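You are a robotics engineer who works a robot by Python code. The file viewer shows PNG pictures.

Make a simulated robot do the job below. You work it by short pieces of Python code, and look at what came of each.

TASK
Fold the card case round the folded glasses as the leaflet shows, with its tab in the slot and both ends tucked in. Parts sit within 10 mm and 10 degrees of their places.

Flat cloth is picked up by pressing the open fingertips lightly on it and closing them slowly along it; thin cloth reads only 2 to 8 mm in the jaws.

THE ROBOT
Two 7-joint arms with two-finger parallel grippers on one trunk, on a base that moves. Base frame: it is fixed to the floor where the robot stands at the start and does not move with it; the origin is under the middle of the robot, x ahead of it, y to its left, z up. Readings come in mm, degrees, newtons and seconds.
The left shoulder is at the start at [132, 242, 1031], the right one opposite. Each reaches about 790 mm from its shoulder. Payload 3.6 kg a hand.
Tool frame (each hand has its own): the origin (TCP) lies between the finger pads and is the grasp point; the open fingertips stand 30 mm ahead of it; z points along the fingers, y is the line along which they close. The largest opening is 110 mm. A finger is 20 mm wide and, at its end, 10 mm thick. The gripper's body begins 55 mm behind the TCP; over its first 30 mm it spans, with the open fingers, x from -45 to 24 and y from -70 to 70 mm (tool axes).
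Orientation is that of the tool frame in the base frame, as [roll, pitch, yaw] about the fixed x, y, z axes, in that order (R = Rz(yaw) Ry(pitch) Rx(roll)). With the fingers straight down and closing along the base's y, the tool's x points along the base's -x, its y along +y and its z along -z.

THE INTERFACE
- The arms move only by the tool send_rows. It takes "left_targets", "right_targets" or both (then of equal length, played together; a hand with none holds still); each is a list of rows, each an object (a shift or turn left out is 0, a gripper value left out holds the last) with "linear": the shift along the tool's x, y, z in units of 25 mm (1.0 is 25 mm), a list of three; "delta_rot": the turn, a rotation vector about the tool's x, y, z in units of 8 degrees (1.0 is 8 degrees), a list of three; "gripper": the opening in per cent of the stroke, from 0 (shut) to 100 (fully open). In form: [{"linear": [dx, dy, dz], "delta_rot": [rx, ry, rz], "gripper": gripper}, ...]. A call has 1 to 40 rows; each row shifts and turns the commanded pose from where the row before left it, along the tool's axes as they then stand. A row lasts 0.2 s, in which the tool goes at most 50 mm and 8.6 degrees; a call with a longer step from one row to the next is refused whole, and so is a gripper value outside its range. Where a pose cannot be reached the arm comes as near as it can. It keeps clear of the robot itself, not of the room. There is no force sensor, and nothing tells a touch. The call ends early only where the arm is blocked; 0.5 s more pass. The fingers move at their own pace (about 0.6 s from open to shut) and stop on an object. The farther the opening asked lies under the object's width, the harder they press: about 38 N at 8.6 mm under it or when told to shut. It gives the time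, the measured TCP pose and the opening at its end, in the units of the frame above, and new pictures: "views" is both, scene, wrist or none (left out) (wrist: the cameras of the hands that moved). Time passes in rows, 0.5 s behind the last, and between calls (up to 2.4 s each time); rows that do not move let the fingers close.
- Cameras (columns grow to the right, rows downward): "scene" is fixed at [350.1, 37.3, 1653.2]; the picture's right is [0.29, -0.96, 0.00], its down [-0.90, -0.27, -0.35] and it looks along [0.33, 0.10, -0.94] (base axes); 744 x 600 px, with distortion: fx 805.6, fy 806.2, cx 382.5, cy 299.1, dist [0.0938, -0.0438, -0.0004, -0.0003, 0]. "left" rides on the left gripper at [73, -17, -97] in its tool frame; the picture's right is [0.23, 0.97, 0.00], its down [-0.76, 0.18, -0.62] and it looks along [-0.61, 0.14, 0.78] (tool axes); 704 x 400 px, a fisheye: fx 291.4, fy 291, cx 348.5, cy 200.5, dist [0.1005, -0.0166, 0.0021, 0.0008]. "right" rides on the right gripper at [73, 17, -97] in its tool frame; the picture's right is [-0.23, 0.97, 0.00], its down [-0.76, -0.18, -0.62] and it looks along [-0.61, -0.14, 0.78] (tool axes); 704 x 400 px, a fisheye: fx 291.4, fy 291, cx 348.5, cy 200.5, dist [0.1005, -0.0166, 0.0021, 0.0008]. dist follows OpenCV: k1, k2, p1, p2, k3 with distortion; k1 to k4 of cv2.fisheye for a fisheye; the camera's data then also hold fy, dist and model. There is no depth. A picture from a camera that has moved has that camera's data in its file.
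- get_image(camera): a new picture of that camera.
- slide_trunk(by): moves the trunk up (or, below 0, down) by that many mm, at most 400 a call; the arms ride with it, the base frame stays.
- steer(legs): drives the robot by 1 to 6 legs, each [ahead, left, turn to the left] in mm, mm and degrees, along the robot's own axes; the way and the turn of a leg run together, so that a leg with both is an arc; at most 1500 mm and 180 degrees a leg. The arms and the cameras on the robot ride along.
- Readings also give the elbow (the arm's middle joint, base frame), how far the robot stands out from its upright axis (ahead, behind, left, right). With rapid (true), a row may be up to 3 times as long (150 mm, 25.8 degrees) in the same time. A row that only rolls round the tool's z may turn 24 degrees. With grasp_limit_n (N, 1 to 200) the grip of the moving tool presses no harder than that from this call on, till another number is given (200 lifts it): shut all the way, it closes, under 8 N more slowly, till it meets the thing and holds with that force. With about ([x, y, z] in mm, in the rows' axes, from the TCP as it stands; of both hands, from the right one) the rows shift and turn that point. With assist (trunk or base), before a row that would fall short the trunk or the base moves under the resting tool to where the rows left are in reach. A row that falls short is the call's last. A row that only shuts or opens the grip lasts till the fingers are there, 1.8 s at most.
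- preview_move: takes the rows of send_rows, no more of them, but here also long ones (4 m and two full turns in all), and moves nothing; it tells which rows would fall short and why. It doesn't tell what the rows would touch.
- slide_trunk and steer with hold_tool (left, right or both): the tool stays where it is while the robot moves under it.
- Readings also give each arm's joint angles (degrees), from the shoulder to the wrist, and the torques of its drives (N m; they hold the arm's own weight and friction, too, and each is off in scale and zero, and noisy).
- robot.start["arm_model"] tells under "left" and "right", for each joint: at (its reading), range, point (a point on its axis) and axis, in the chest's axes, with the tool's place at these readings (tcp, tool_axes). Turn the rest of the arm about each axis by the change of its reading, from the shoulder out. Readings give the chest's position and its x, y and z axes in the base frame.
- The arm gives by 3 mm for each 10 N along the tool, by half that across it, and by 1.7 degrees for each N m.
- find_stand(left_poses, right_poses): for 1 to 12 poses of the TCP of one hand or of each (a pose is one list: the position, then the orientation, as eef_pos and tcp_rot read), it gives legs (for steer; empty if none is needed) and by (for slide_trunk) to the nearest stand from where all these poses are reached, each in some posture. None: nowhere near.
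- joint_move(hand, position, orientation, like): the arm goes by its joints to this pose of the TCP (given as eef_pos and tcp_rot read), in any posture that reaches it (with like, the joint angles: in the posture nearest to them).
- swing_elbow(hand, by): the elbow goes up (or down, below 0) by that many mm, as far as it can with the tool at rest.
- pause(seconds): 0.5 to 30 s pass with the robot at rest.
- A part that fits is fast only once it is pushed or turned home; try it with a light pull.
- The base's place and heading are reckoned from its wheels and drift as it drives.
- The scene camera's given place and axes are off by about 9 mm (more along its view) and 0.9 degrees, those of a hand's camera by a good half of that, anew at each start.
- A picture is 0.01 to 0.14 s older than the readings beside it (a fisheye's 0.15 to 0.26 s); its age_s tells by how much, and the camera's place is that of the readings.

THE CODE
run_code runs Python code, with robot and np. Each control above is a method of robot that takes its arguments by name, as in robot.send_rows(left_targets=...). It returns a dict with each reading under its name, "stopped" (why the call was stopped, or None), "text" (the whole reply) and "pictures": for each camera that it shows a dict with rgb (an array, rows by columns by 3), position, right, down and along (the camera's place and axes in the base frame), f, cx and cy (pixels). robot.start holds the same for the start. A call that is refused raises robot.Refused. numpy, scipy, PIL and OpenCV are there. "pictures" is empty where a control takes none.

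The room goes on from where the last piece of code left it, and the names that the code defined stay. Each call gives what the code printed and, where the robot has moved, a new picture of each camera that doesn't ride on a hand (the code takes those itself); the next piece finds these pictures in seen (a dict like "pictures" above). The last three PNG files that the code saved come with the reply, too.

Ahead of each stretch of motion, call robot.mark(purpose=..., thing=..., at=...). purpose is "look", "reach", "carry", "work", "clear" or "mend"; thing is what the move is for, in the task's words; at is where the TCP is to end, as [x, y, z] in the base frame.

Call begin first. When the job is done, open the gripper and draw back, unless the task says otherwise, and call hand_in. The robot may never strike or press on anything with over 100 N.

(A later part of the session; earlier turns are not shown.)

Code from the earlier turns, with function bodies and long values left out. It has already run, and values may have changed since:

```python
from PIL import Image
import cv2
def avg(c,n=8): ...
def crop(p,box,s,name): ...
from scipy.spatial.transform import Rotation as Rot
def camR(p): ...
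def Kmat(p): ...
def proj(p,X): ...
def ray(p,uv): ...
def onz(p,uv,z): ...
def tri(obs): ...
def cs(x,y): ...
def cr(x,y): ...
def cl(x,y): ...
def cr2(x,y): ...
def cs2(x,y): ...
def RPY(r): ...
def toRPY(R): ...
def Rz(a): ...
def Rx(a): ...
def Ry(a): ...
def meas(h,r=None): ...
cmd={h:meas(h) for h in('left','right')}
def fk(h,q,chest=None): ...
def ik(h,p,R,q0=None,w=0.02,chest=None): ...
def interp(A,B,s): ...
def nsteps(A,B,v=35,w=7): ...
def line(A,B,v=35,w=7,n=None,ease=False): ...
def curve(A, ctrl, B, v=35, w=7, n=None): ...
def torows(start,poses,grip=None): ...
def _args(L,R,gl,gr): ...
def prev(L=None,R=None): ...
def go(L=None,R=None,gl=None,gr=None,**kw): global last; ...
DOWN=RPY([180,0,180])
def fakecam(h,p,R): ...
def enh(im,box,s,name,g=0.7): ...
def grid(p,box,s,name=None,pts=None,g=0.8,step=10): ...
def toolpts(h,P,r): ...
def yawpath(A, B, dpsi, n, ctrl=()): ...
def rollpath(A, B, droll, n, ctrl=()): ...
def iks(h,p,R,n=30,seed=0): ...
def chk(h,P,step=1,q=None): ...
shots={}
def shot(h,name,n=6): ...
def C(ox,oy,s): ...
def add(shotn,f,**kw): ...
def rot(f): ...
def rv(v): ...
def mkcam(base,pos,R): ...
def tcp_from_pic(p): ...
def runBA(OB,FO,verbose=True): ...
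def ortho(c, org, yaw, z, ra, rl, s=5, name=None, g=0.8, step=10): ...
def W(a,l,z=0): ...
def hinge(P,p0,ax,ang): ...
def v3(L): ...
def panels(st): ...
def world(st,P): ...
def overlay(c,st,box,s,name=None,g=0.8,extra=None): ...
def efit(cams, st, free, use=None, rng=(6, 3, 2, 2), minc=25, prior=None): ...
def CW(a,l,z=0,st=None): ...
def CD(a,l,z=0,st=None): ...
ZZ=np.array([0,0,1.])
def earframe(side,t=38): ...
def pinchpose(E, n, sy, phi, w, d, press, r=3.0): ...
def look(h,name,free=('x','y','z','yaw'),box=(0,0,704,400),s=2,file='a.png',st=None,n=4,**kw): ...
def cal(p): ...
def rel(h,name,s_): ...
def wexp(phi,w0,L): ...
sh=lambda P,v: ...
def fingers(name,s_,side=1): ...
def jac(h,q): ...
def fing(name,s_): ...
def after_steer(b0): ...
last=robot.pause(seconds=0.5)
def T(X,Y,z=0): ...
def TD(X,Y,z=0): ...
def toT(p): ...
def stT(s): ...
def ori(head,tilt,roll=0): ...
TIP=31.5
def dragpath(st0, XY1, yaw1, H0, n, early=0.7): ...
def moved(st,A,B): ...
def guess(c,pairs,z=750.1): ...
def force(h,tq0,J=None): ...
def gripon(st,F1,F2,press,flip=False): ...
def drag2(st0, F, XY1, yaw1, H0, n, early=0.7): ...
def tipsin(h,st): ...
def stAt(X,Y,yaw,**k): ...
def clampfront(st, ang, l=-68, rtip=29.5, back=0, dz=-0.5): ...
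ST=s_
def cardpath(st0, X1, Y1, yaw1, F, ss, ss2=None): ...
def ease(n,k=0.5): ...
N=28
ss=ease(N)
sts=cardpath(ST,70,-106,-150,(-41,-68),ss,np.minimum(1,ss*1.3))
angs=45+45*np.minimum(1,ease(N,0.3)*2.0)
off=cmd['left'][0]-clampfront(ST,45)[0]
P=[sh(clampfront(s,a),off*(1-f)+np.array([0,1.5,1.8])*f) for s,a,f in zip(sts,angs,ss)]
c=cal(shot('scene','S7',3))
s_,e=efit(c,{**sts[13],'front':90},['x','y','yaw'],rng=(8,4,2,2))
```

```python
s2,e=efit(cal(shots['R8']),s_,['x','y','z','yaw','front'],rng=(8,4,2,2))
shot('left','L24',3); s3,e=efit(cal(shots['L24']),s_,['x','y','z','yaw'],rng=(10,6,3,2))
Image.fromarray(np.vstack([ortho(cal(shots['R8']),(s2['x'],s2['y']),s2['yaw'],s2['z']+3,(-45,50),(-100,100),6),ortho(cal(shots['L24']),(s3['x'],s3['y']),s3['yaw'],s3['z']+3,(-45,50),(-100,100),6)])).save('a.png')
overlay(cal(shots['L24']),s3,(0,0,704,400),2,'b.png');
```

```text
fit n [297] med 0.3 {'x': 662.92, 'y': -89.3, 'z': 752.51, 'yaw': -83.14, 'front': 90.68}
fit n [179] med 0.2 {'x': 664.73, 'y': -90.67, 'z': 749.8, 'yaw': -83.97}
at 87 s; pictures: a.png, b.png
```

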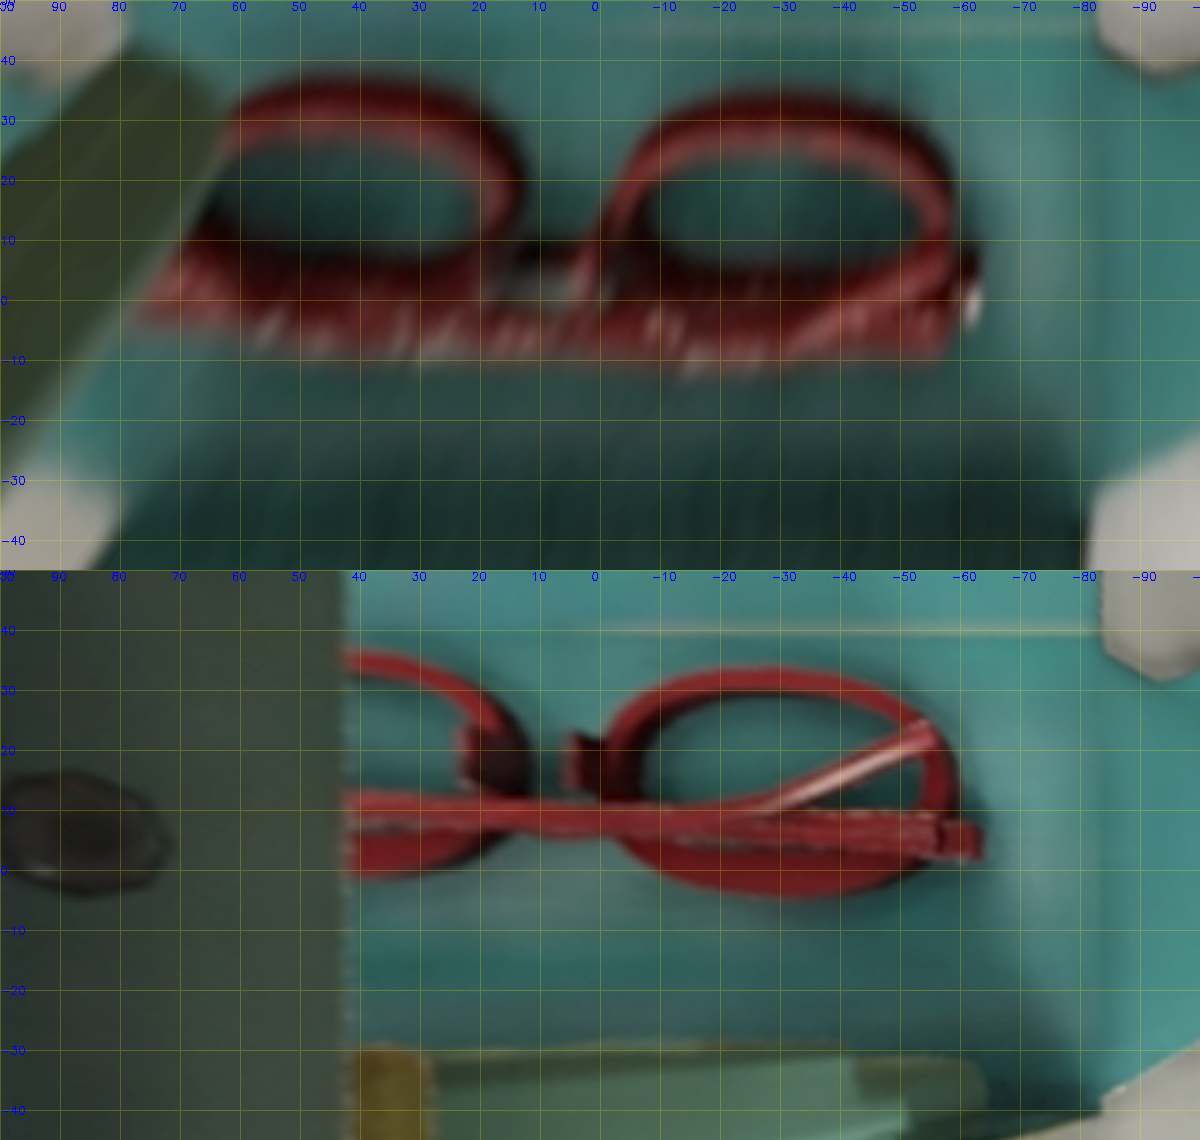

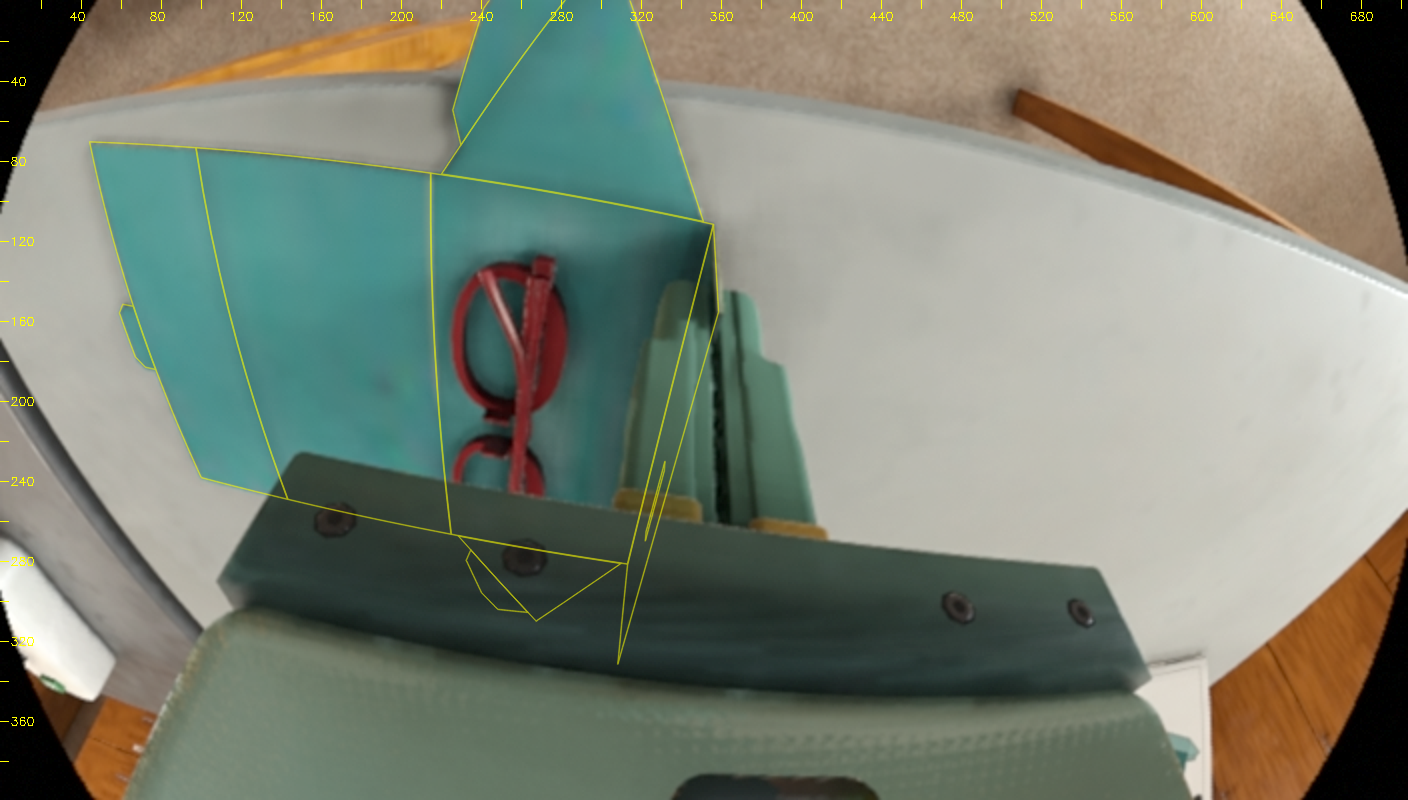

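```python
STL=rel('left','L24',s3); STL['z']=751.0; print(STL, stT(s_))
ST={**s_}
Rv=Rz(STL['yaw']+90)@DOWN
G=(CW(14.8,-30,TIP+1.2,STL),Rz(-2.4)@Rv)
up=sh(cmd['left'],[0,0,30])
robot.mark(purpose='mend',thing='glasses',at=G[0].tolist())
P=[cmd['left']]*2+[sh(cmd['left'],[0,0,12]),up]+curve(up,[up[0]+[0,0,12],G[0]+[0,0,75]],G,n=8)+[G]*2
go(L=P,gl=[20,34,34,34,50,50],grasp_limit_n=7)
s2,c2=look('left','L25',('x','y','z','yaw','front'),st={**ST,'front':80},rng=(12,8,4,2))
c=cal(shot('right','R9',3)); s4,e=efit(c,{**s2,'z':751},['x','y','z','yaw','front'],rng=(10,6,3,2))
ortho(c2,(s2['x'],s2['y']),s2['yaw'],s2['z']+3,(-45,50),(-100,100),6,'b.png');
```

```text
{'x': np.float64(663.5044772282844), 'y': np.float64(-89.39485636849876), 'z': 751.0, 'yaw': np.float64(-83.9713383335398), 'front': 90} (array([111.5, -83. ,   0. ]), np.float64(-96.81))
left at [ 634.6 -106.9  787.5] err [-0.6  0.4  3.8] [-0.4 -0.   0.3] w 49.8 q [85.8, -13.8, -63.6, 57.6, 99.9, -128.2, 98.8] tq [10.82, -3.06, 2.16, 2.46, 0.08, 0.12, -0.02]
t 90.2 chest [169.5, -112.2, 1039.3]
fit n [132] med 0.17 {'x': 668.34, 'y': -109.94, 'z': 750.87, 'yaw': -77.98, 'front': 45.63}
fit n [292] med 0.23 {'x': 668.33, 'y': -107.5, 'z': 750.73, 'yaw': -77.96, 'front': 40.59}
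at 90 s; pictures: scene, a.png, b.png
```

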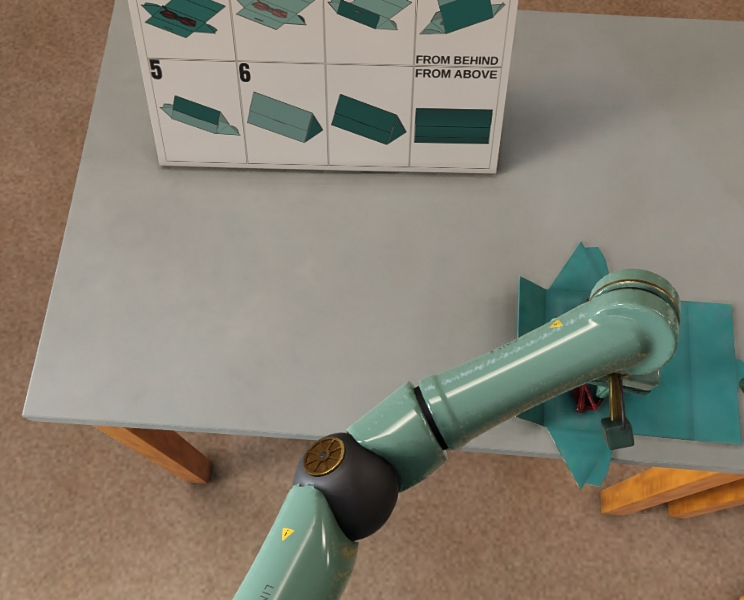

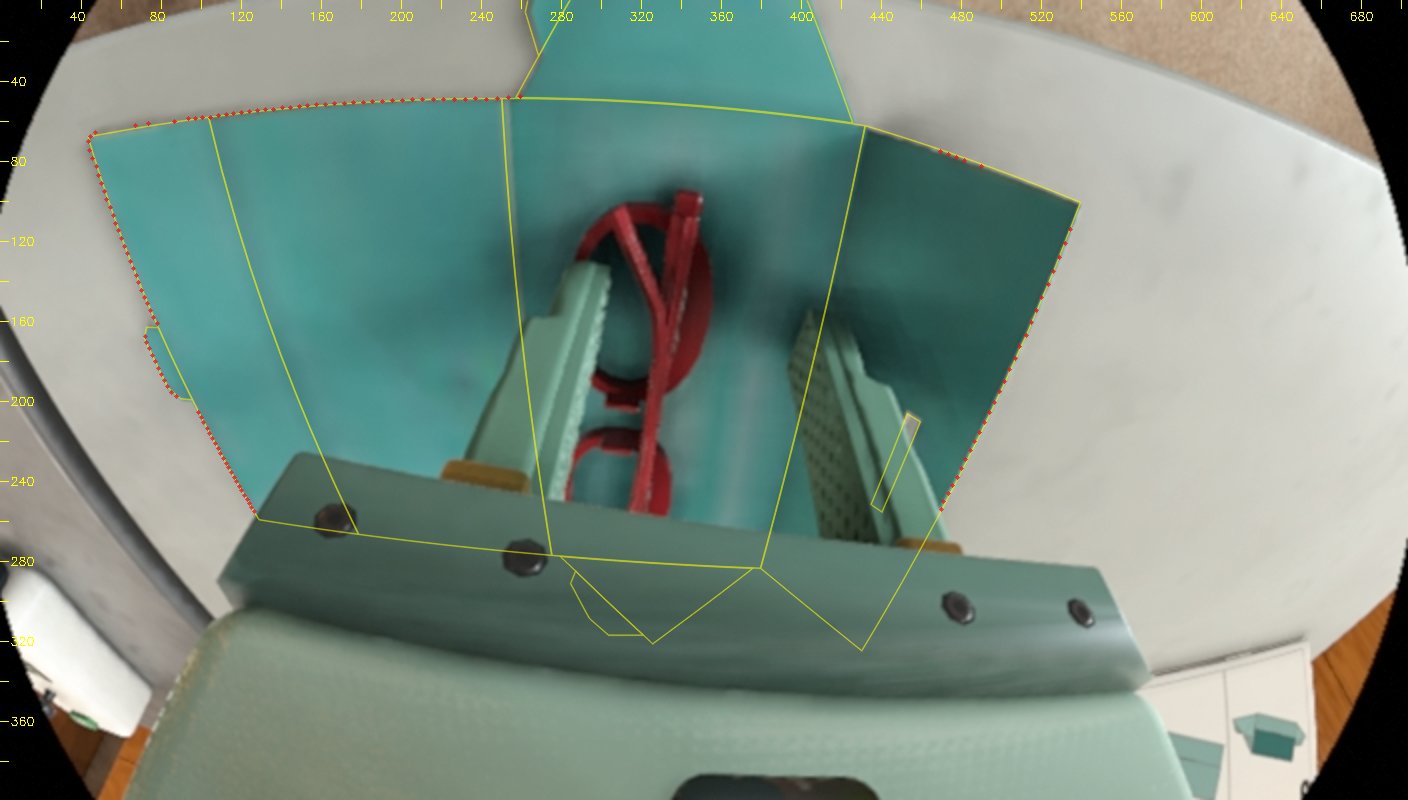

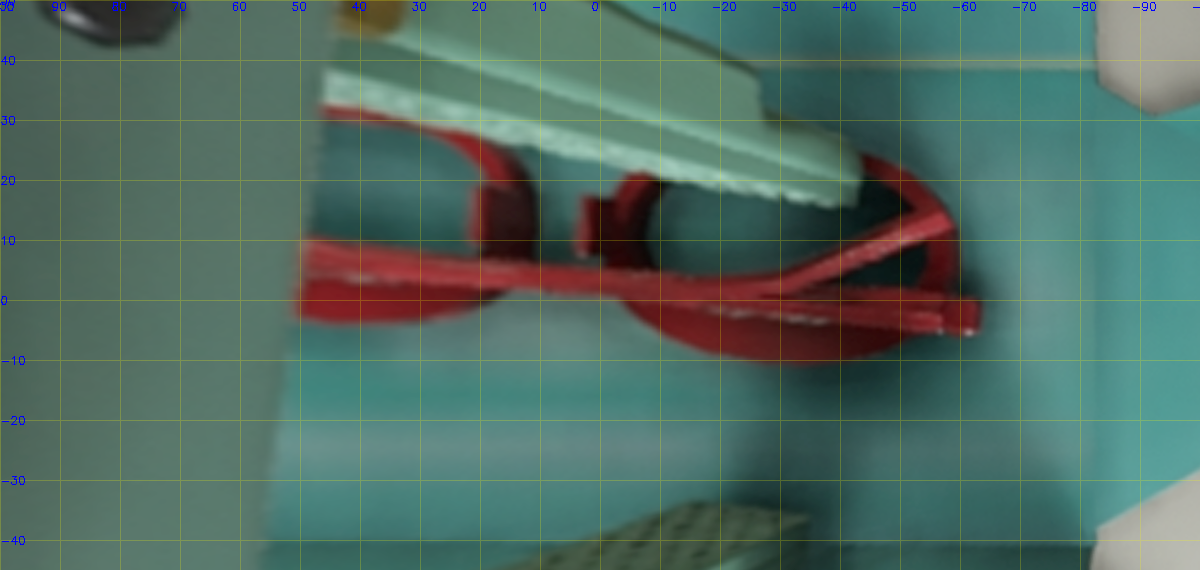

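```python
ST={**s2,'z':750.1,'front':43}
STL=rel('left','L25',s2); STL['z']=751.0; STL['x']=s2['x']-0.5; STL['y']=s2['y']+0.5
Rv=Rz(STL['yaw']+90)@DOWN
G=(CW(8.3,-31,TIP+1.2,STL),Rz(-4.5)@Rv)
up=sh(cmd['left'],[0,0,11])
robot.mark(purpose='mend',thing='glasses',at=G[0].tolist())
go(L=[sh(cmd['left'],[0,0,7]),up]+curve(up,[G[0]+[0,0,16]],G,n=5)+[G]*2)
s2,c2=look('left','L26',('x','y','z','yaw','front'),st=ST); fing('L26',s2)
ortho(c2,(s2['x'],s2['y']),s2['yaw'],s2['z']+3,(-45,50),(-100,100),6,'b.png');
```

```text
left at [ 639.4 -125.4  783. ] err [ 0.1 -1.4 -0.7] [-0.  -0.   0.3] w 49.8 q [86.9, -17.9, -64.0, 51.2, 97.1, -125.0, 99.5] tq [15.2, -4.01, 3.87, 3.99, 0.1, 0.05, 0.04]
t 92.1 chest [172.5, -113.0, 1037.3]
fit n [191] med 0.22 {'x': 667.73, 'y': -108.58, 'z': 749.92, 'yaw': -78.16, 'front': 43.74}
pad corners in card frame [[35.1, -22.8, 4.0], [33.7, -42.7, 3.9], [-14.5, -19.3, 4.1], [-15.9, -39.2, 4.1]]
at 92 s; pictures: scene, a.png, b.png
```

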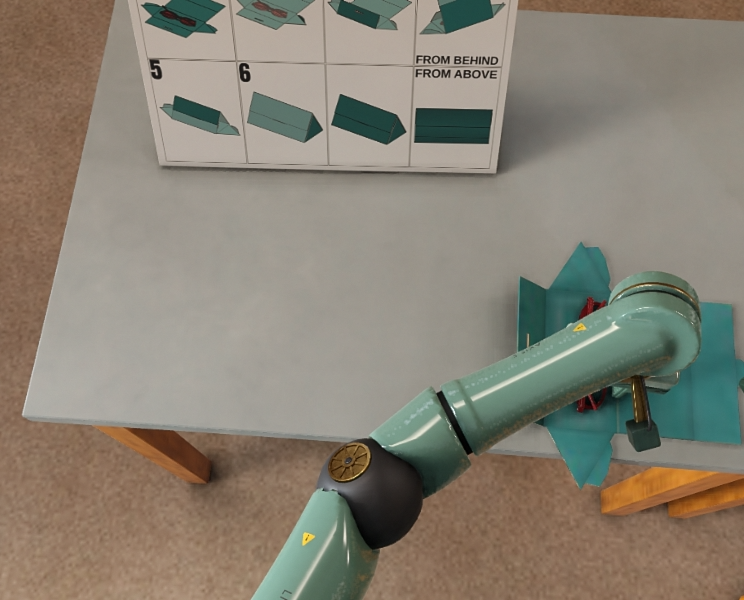

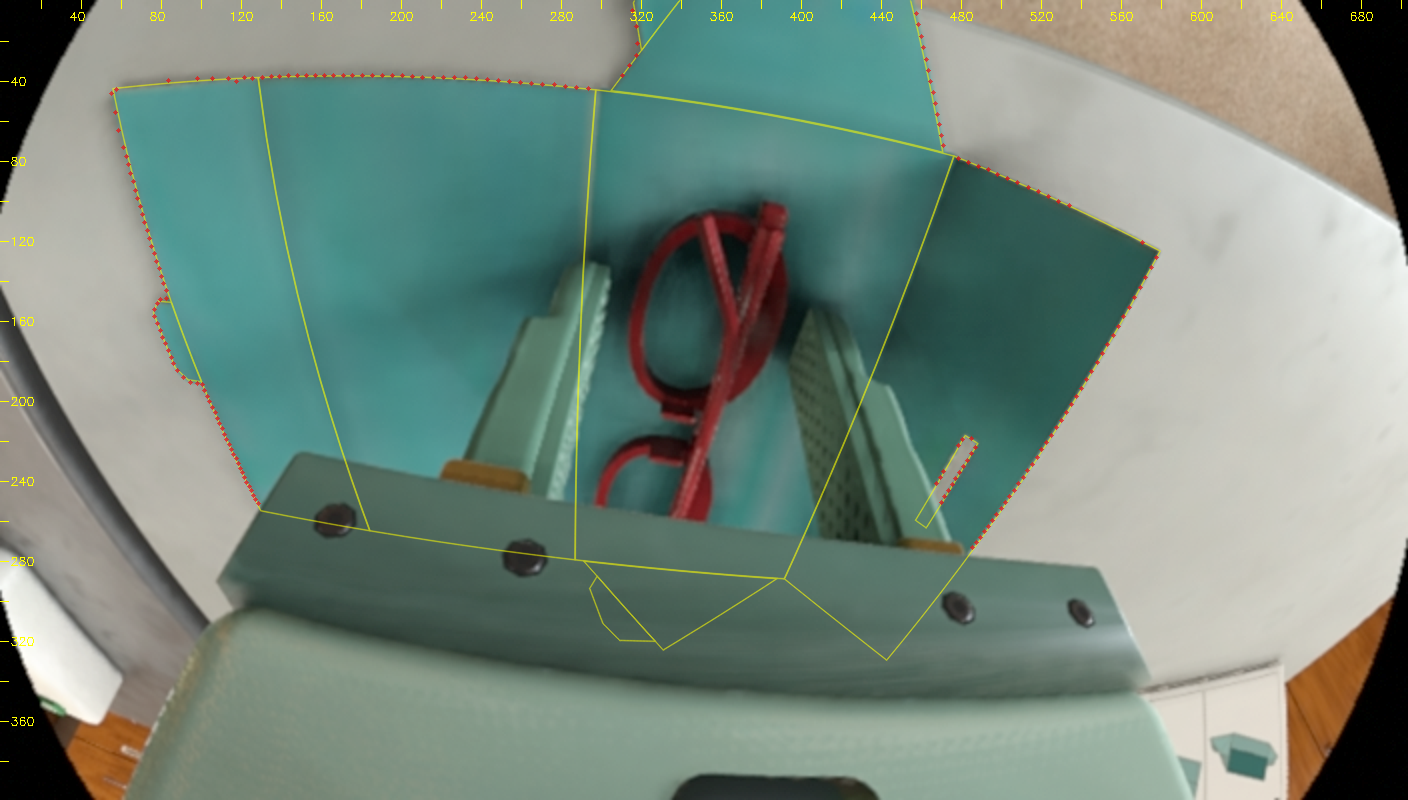

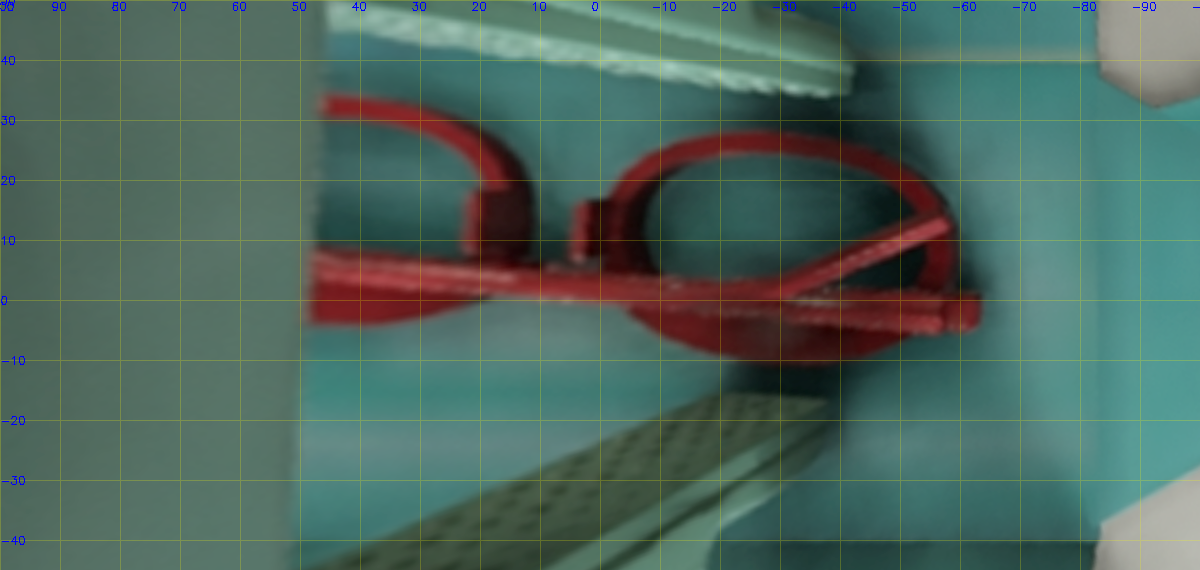

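```python
STL['x']=s2['x']-0.3; STL['y']=s2['y']+1.2; STL['yaw']=s2['yaw']
Rv=Rz(STL['yaw']+90)@DOWN
G=(CW(8.6,-30,TIP+0.3,STL),Rz(-4.8)@Rv); G2=(CW(-0.6,-36.5,TIP+0.6,STL),Rv)
print(G[0]-cmd['left'][0])
robot.mark(purpose='mend',thing='glasses',at=G2[0].tolist())
go(L=[G,G],gl=[None,30],grasp_limit_n=7)
P=curve(G,[G[0]+[0,0,6],G2[0]+[0,0,6]],G2,n=5)
go(L=P+[G2]*3,gl=[None]*6+[50])
s2,c2=look('left','L27',('x','y','z','yaw','front'),st={**ST,'front':43.7})
ortho(c2,(s2['x'],s2['y']),s2['yaw'],s2['z']+3,(-45,50),(-100,100),6,'a.png');
```

```text
[ 0.59  2.07 -0.9 ]
left at [ 641.1 -122.4  782. ] err [ 1.3 -0.5 -0.8] [ 0.2 -0.3  0.2] w 37.2 q [86.8, -17.6, -64.0, 51.4, 96.9, -124.9, 98.7] tq [15.32, -4.25, 3.55, 3.18, -0.07, 0.09, 0.05]
t 93.6 chest [172.2, -113.0, 1037.3]
left at [ 631.7 -116.2  783.2] err [ 0.1 -1.9  0.1] [0.1 0.  0.1] w 49.9 q [86.0, -14.9, -64.7, 56.8, 99.5, -127.2, 107.0] tq [15.6, -4.14, 4.11, 3.62, 0.1, 0.05, 0.04]
t 95.5 chest [172.5, -113.0, 1037.3]
fit n [166] med 0.2 {'x': 668.07, 'y': -109.71, 'z': 751.15, 'yaw': -77.99, 'front': 54.4}
at 96 s; pictures: scene, a.png
```

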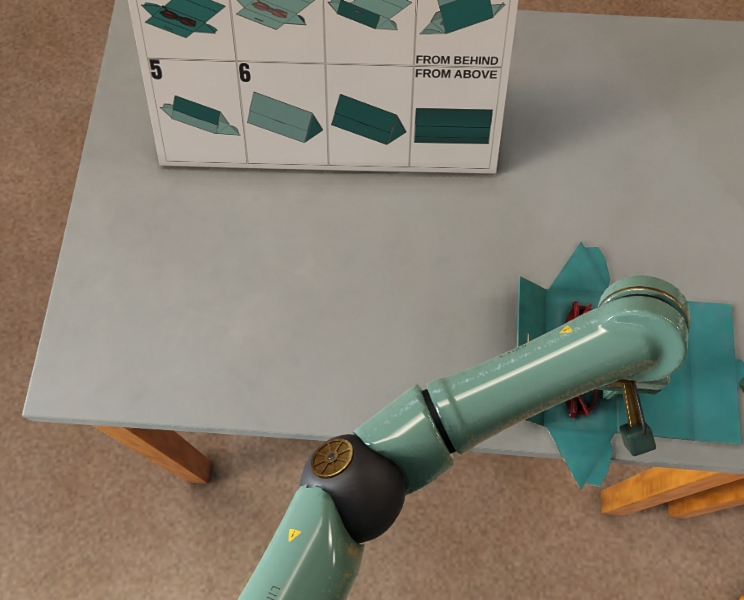

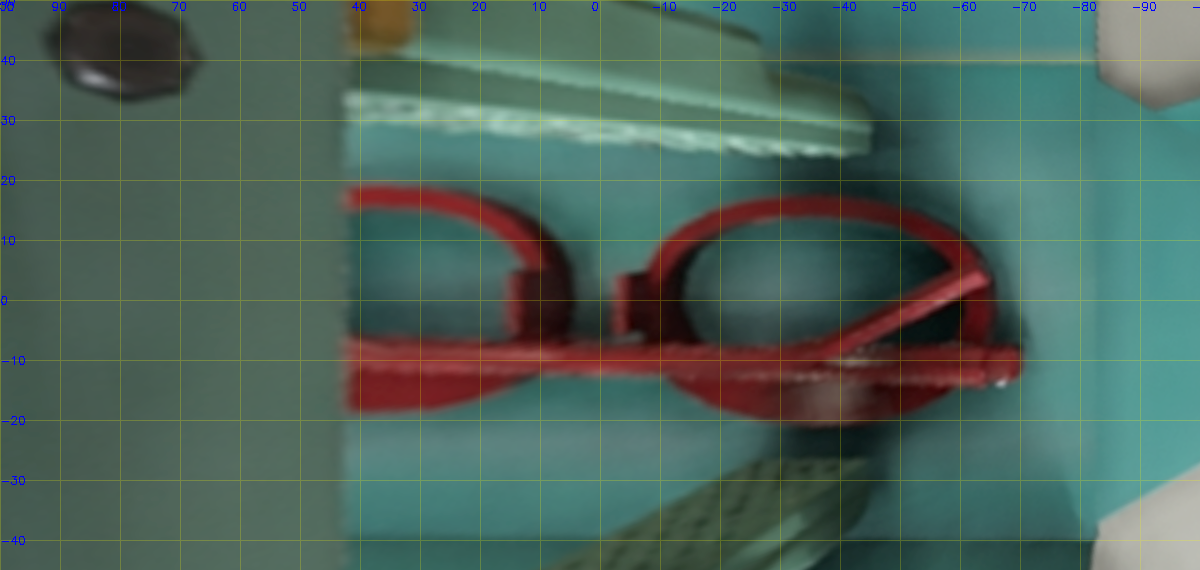

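```python
ST={**s2,'x':668.0,'y':-108.7,'z':750.1,'front':43.7}
def pusher(E,n,xdir,s,z):
    # level hand, shut; centre of the tip face at s outside the hinge and z above the card
    zt=-n; return E+n*(s+30)+ZZ*z,np.c_[xdir,np.cross(zt,xdir),zt]
E,n,tt=earframe(-1,42)
HL_=(CW(-14,-98,TIP+1.0-4.5)+[0,1.2,0],Rv)
up=sh(cmd['left'],[0,0,22])
PLs=[sh(cmd['left'],[0,0,10]),up]+curve(up,[up[0]+[0,0,16],HL_[0]+[0,0,55]],HL_,n=9)+[HL_]
Q0=pusher(E,n,tt,30,-15); Q1=pusher(E,n,tt,8,-15)
PRs=curve(cmd['right'],[T(-70,-260,110),Q0[0]+40*n],Q0,n=20)
prev(L=PLs,R=PRs+[Q1,pusher(E,n,tt,-8,14)]); chk('right',PRs,4)
print([toT(p+30*R[:,2]).round().tolist() for p,R in PRs[::2]])
```

```text
every row is in reach
[107.  75. -88. 119. 113. -64.  12.] 0.0 0.0
[102.  82. -90. 123. 121. -54.  10.] 0.0 0.0
[ 94.  89. -96. 127. 138. -35.  -7.] 0.0 0.0
[ 10.  79. -26. 125. 162. -27. -30.] 0.1 0.0
[  3.  60. -24. 118. 162. -31. -25.] 0.0 0.0
[  4.  51. -24. 115. 162. -32. -22.] 0.0 0.0
[[64.0, -246.0, 105.0], [46.0, -243.0, 101.0], [24.0, -238.0, 95.0], [0.0, -230.0, 84.0], [-21.0, -219.0, 67.0], [-36.0, -205.0, 47.0], [-44.0, -189.0, 26.0], [-45.0, -172.0, 7.0], [-42.0, -157.0, -7.0], [-36.0, -143.0, -15.0]]
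at 96 s; pictures: scene
```

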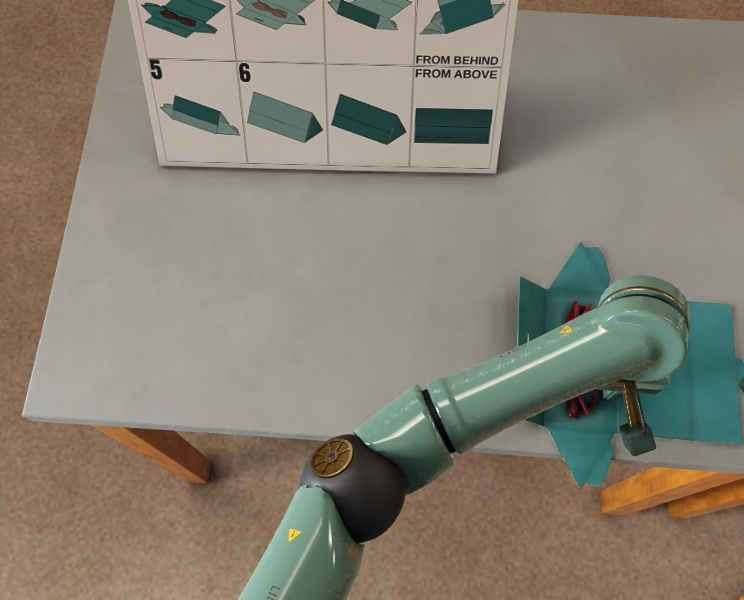

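```python
print([toT(x).round().tolist() for x in fk('right',[4,51,-24,115,162,-32,-22])[2]])
for m,q in iks('right',*Q1,n=12)[:6]: print(round(m),q.round(),toT(fk('right',q)[2][3]).round())
robot.mark(purpose='reach',thing='right ear of the card case',at=Q0[0].tolist())
go(L=PLs,R=PRs+[Q0],gl=[None]*5+[30,10,2],gr=[2],grasp_limit_n=20)
print(last['right_elbow'])
s2,c2=look('left','L28',('x','y','z','yaw'),st=ST); fing('L28',s2)
c=cal(shot('right','R10',3)); overlay(c,ST,(0,0,704,400),2,'b.png');
```

```text
[[-353.0, -170.0, 281.0], [-353.0, -238.0, 281.0], [-367.0, -311.0, 224.0], [-376.0, -473.0, 75.0], [-297.0, -438.0, 32.0], [-141.0, -328.0, -11.0], [-114.0, -280.0, -11.0]]
30 [  65.   64. -103.  114.   47.   41.   69.] [-239. -506.  167.]
30 [  71.   64. -109.  114.   50.   44.   66.] [-229. -505.  174.]
30 [ 13.  53. -35. 114. -20.  26. 133.] [-348. -477.   79.]
30 [  43.   64.  -75.  114. -131.  -32.  -80.] [-278. -506.  138.]
30 [  47.   65.  -81.  114. -126.  -34.  -83.] [-270. -507.  144.]
30 [  60.   65.  -96.  114. -115.  -39.  -88.] [-248. -507.  160.]
left at [ 569.9 -114.7  781.1] err [ 0.7 -0.5  3. ] [-0.  -0.4 -0.1] w 0.0 q [82.0, -7.1, -69.4, 79.3, 108.5, -134.6, 125.7] tq [10.56, -3.92, 2.78, 2.19, 0.4, 0.38, 0.04]
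right at [ 528.  -202.8  734.4] err [ 1.5  1.2 -0.7] [ 0.2 -0.2  0.1] w 0.2 q [-2.9, 27.3, -2.3, 114.2, 129.2, -54.3, 13.9] tq [2.76, 3.74, 0.83, 5.13, 0.76, 0.25, -0.08]
t 102.0 chest [172.0, -112.8, 1036.9]
[207.1, -496.6, 760.3]
fit n [184] med 0.32 {'x': 667.93, 'y': -108.7, 'z': 749.62, 'yaw': -78.22}
pad corners in card frame [[-14.5, -87.5, 2.1], [-14.6, -107.5, 2.0], [-14.5, -87.5, 2.1], [-14.6, -107.5, 2.0]]
at 102 s; pictures: scene, a.png, b.png
```

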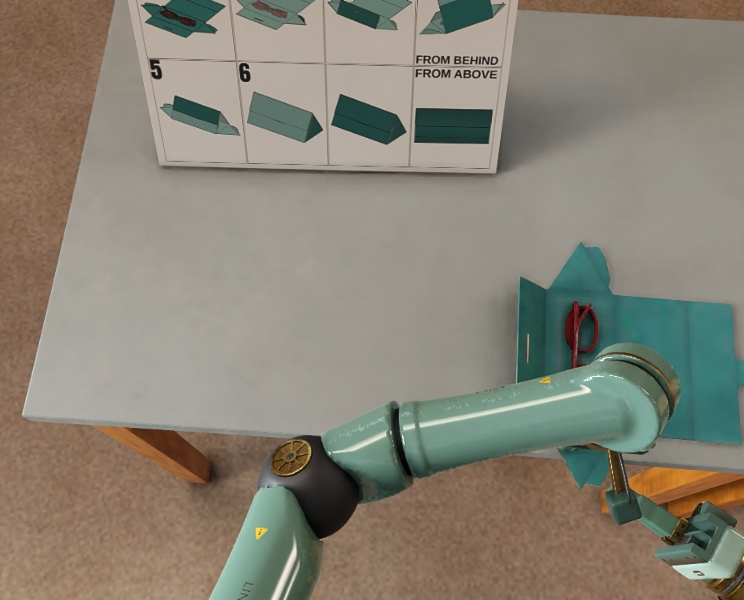

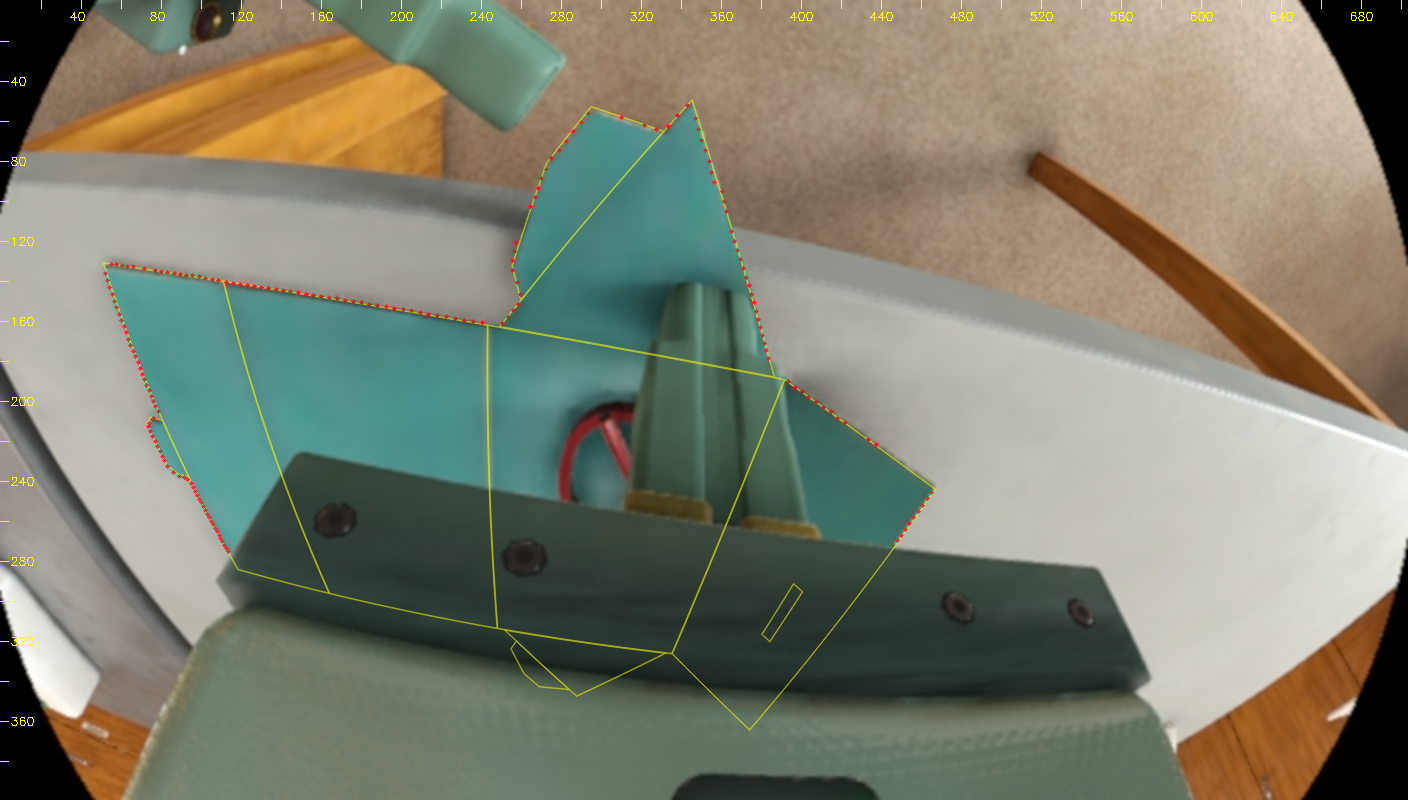

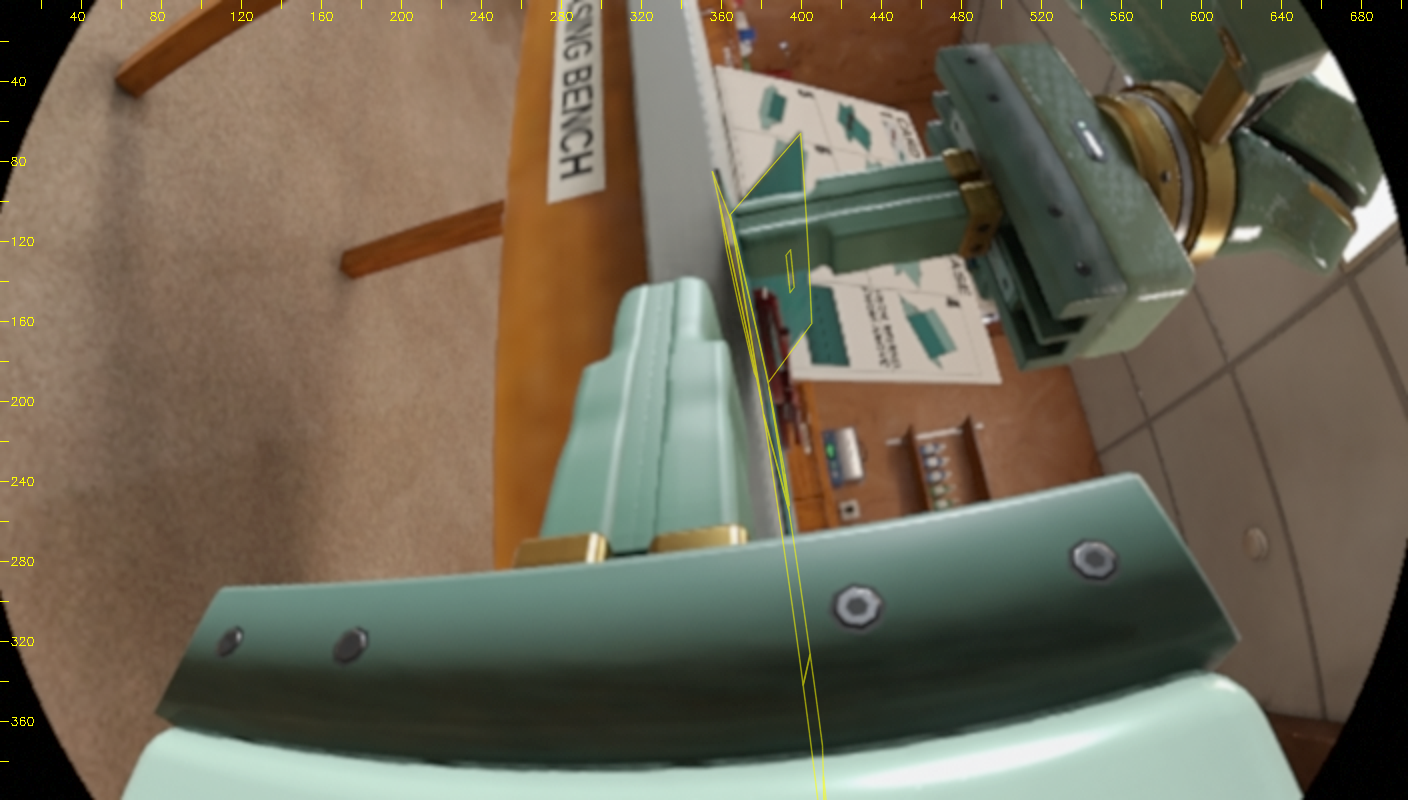

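```python
corR=np.array([-1.0,-1.0,0.6])
pp=lambda s,z: sh(pusher(E,n,tt,s,z),corR)
path=[(20,-15),(10,-14),(8,-10),(6,-5),(4,0),(3,5),(3,10),(2,14),(-1,14.5),(-4,14),(-6.5,14),(-7.5,14),(-7.5,14),(-7.5,14)]
robot.mark(purpose='work',thing='right ear of the card case',at=pp(-7.5,14)[0].tolist())
go(R=[pp(*x) for x in path])
cl_=cal(shot('left','L29',3)); cr_=cal(shot('right','R11',3))
Image.fromarray(np.hstack([overlay(cl_,{**s2,'earR':140},(230,20,400,190),4.5),overlay(cr_,{**ST,'earR':140},(290,60,460,230),4.5)])).save('a.png')
```

```text
right at [ 538.6 -168.3  764.8] err [1.7 1.  0.1] [0.4 0.1 0. ] w 0.2 q [2.3, 27.3, -7.1, 118.3, 119.2, -47.9, 22.7] tq [4.7, 2.12, 0.24, 4.5, 0.67, 0.25, -0.12]
t 104.9 chest [170.2, -113.9, 1037.9]
at 105 s; pictures: scene, a.png
```

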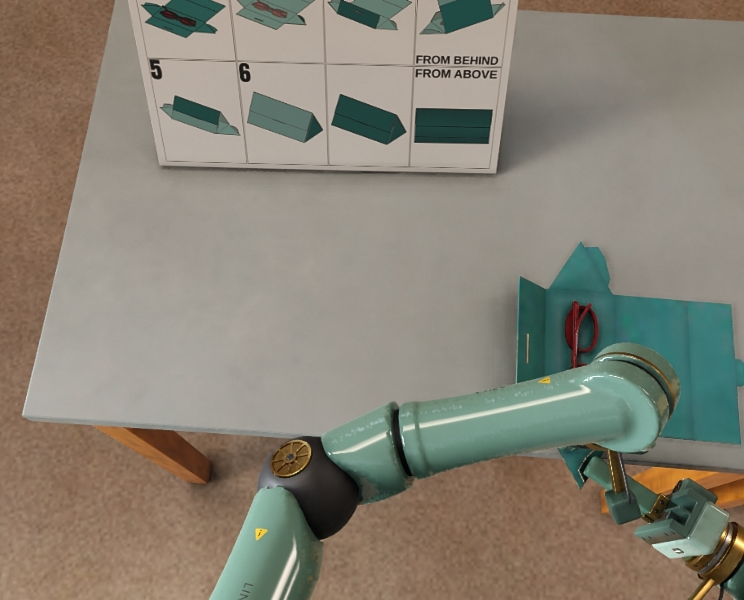

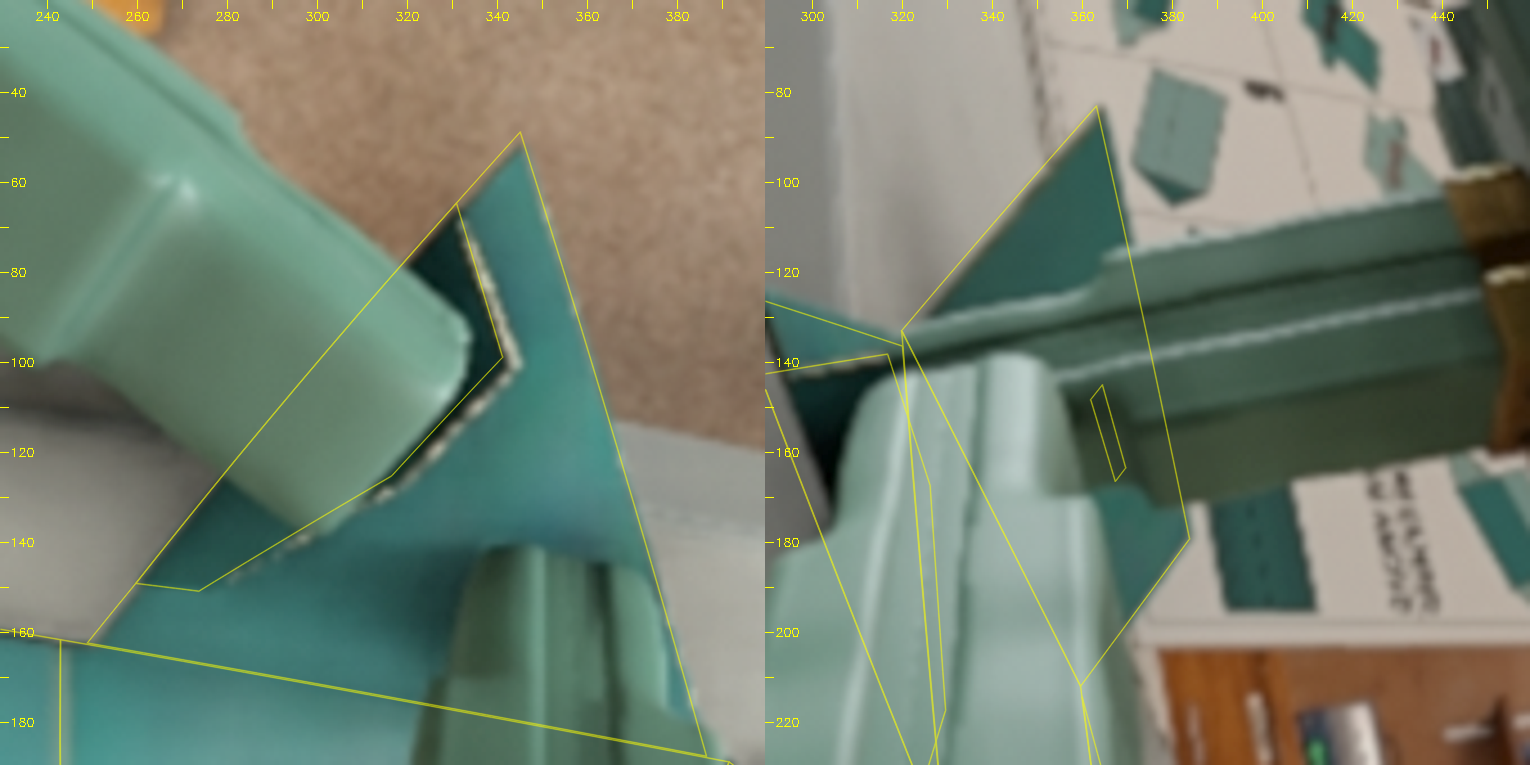

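```python
def multi(c,st,key,vals,box,s,pan):
    a=grid(c,box,s); cols=[(255,255,0),(255,0,0),(0,255,255),(255,0,255),(0,0,255),(255,255,255)]
    for v,col in zip(vals,cols):
        P=world(st,panels({**st,key:v})[pan]); uv=(proj(c,P)+.5-box[:2])*s
        cv2.polylines(a,[(uv*16).astype(np.int32)],False,col,1,cv2.LINE_AA,4)
    return a
ear1=multi(cl_,s2,'earR',(130,145,160,175),(230,20,400,190),4.5,'earR')
go(R=[pp(*x) for x in[(-4,14),(2,14),(10,14),(17,14),(19,14),(19,14),(19,14)]])
cl_=cal(shot('left','L30',3)); cr_=cal(shot('right','R12',3))
Image.fromarray(np.hstack([multi(cl_,s2,'earR',(45,60,75,90,105),(230,20,400,190),4.5,'earR'),multi(cr_,ST,'earR',(45,60,75,90,105),(270,40,440,210),4.5,'earR')])).save('a.png')
Image.fromarray(ear1).save('b.png')
```

```text
right at [ 531.4 -193.8  764.7] err [2.5 0.7 0. ] [0.3 0.1 0. ] w 0.2 q [-1.6, 29.1, -3.0, 119.3, 124.4, -50.3, 20.5] tq [4.07, 2.92, 0.88, 4.57, 0.81, 0.29, -0.12]
t 106.4 chest [170.3, -113.8, 1037.8]
at 106 s; pictures: scene, a.png, b.png
```

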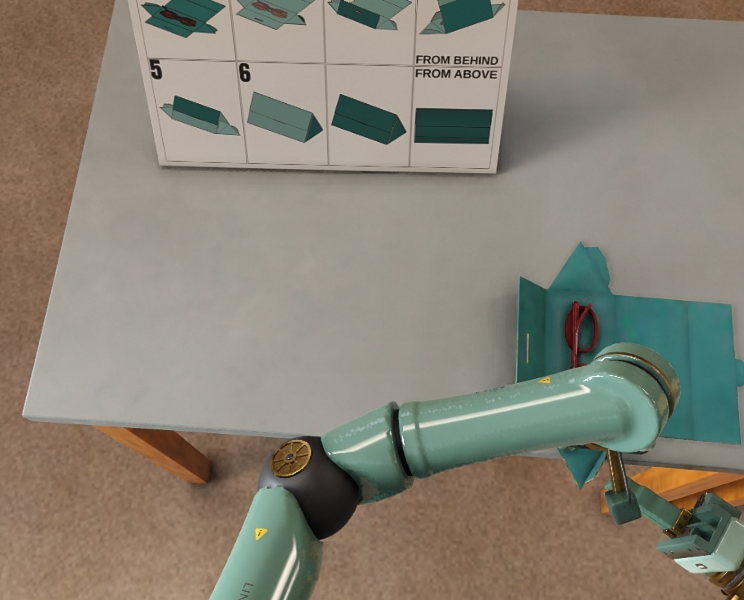

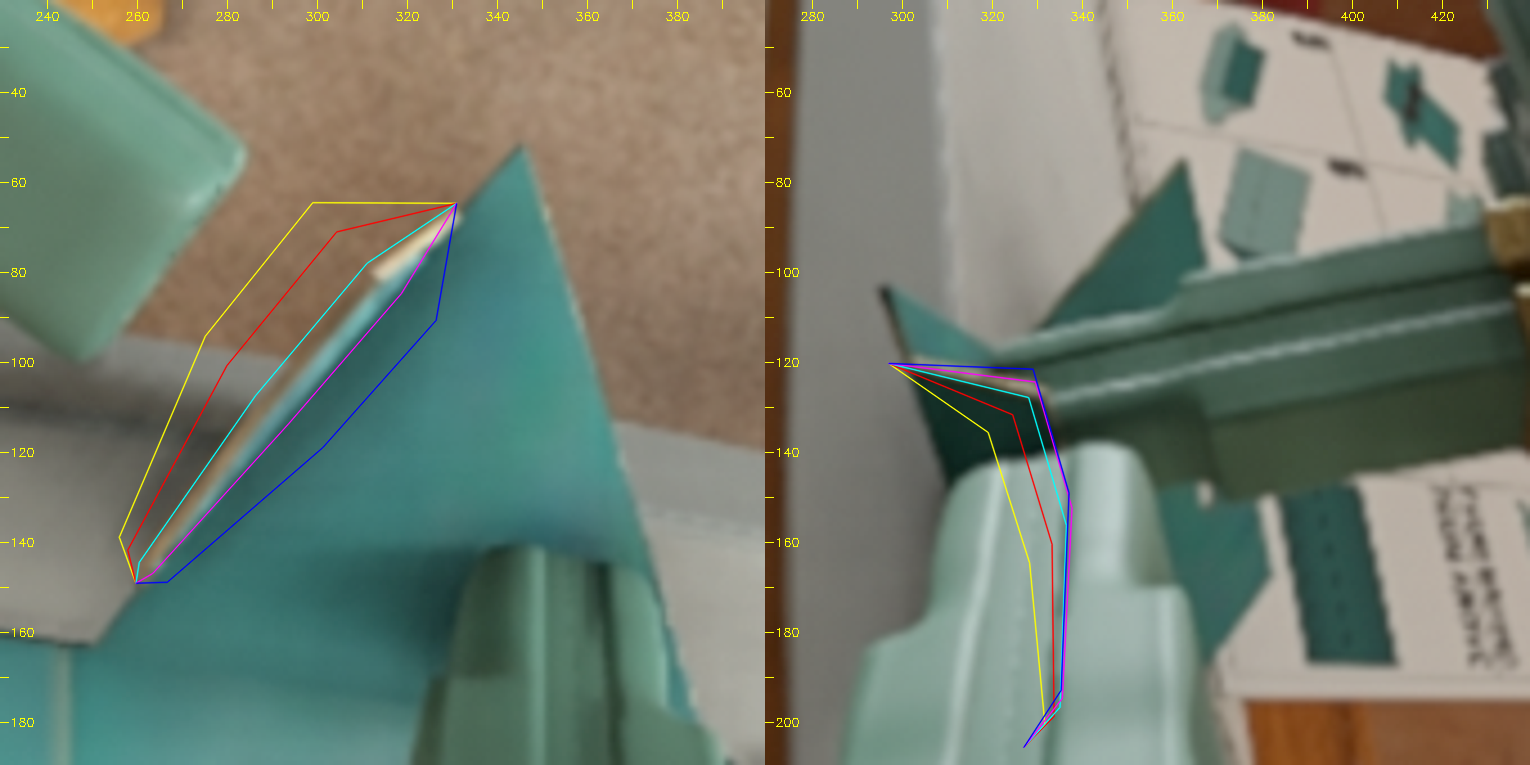

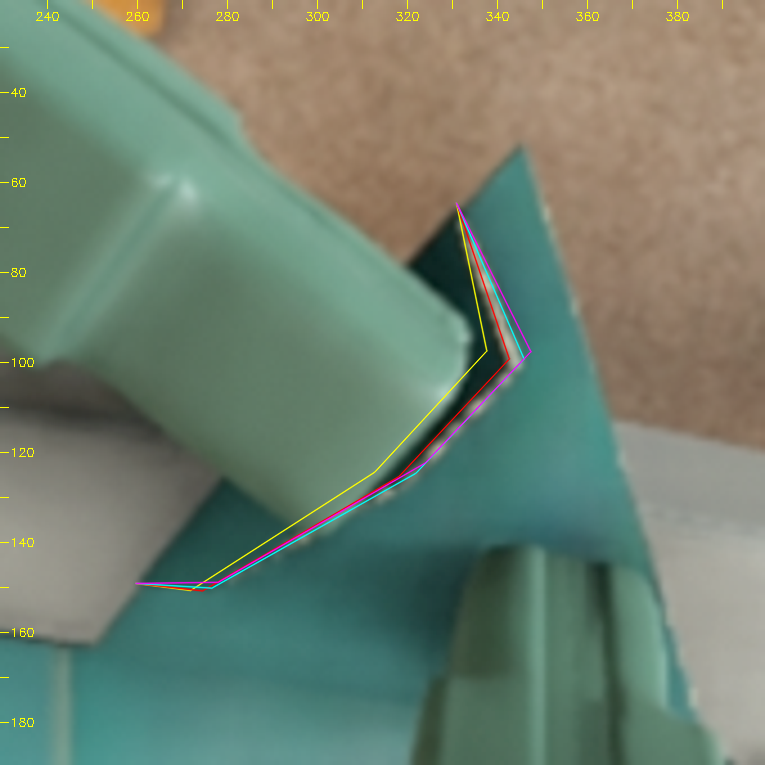

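```python
go(R=[pp(*x) for x in[(10,14),(1,14),(-5,13.5),(-10,12.8),(-13,12.3),(-13.2,12.2),(-13.2,12.2),(-13.2,12.2)]])
cl_=cal(shot('left','L31',2)); cr_=cal(shot('right','R13',2))
Image.fromarray(np.hstack([multi(cl_,s2,'earR',(145,160,175),(230,20,400,190),4.5,'earR'),multi(cr_,ST,'earR',(145,160,175),(250,60,420,230),4.5,'earR')])).save('b.png')
go(R=[pp(*x) for x in[(-9,13.5),(-1,14),(10,14),(20,14),(24,14),(24,14),(24,14)]])
cl_=cal(shot('left','L32',3)); s5,e=efit(cl_,{**s2,'earR':90},['x','y','z','yaw'],use=['front','back','lid','endR'])
Image.fromarray(multi(cl_,s5,'earR',(75,90,105),(230,20,400,190),6,'earR')).save('a.png')
```

```text
right at [ 541.4 -161.7  762.9] err [ 2.7  2.1 -0. ] [0.3 0.1 0.1] w 0.2 q [3.3, 26.9, -8.4, 117.6, 118.4, -47.2, 22.6] tq [4.08, 2.63, 0.55, 4.67, 0.63, 0.24, -0.09]
t 108.1 chest [170.2, -113.8, 1037.9]
right at [ 529.8 -197.2  764.8] err [2.5 2.1 0.1] [0.4 0.1 0. ] w 0.2 q [-2.3, 29.6, -2.5, 119.4, 125.6, -50.5, 19.7] tq [4.03, 2.99, 0.61, 4.68, 0.8, 0.31, -0.11]
t 109.6 chest [170.3, -113.8, 1037.8]
fit n [152] med 0.12 {'x': 668.16, 'y': -108.18, 'z': 749.16, 'yaw': -78.1}
at 110 s; pictures: scene, b.png, a.png
```

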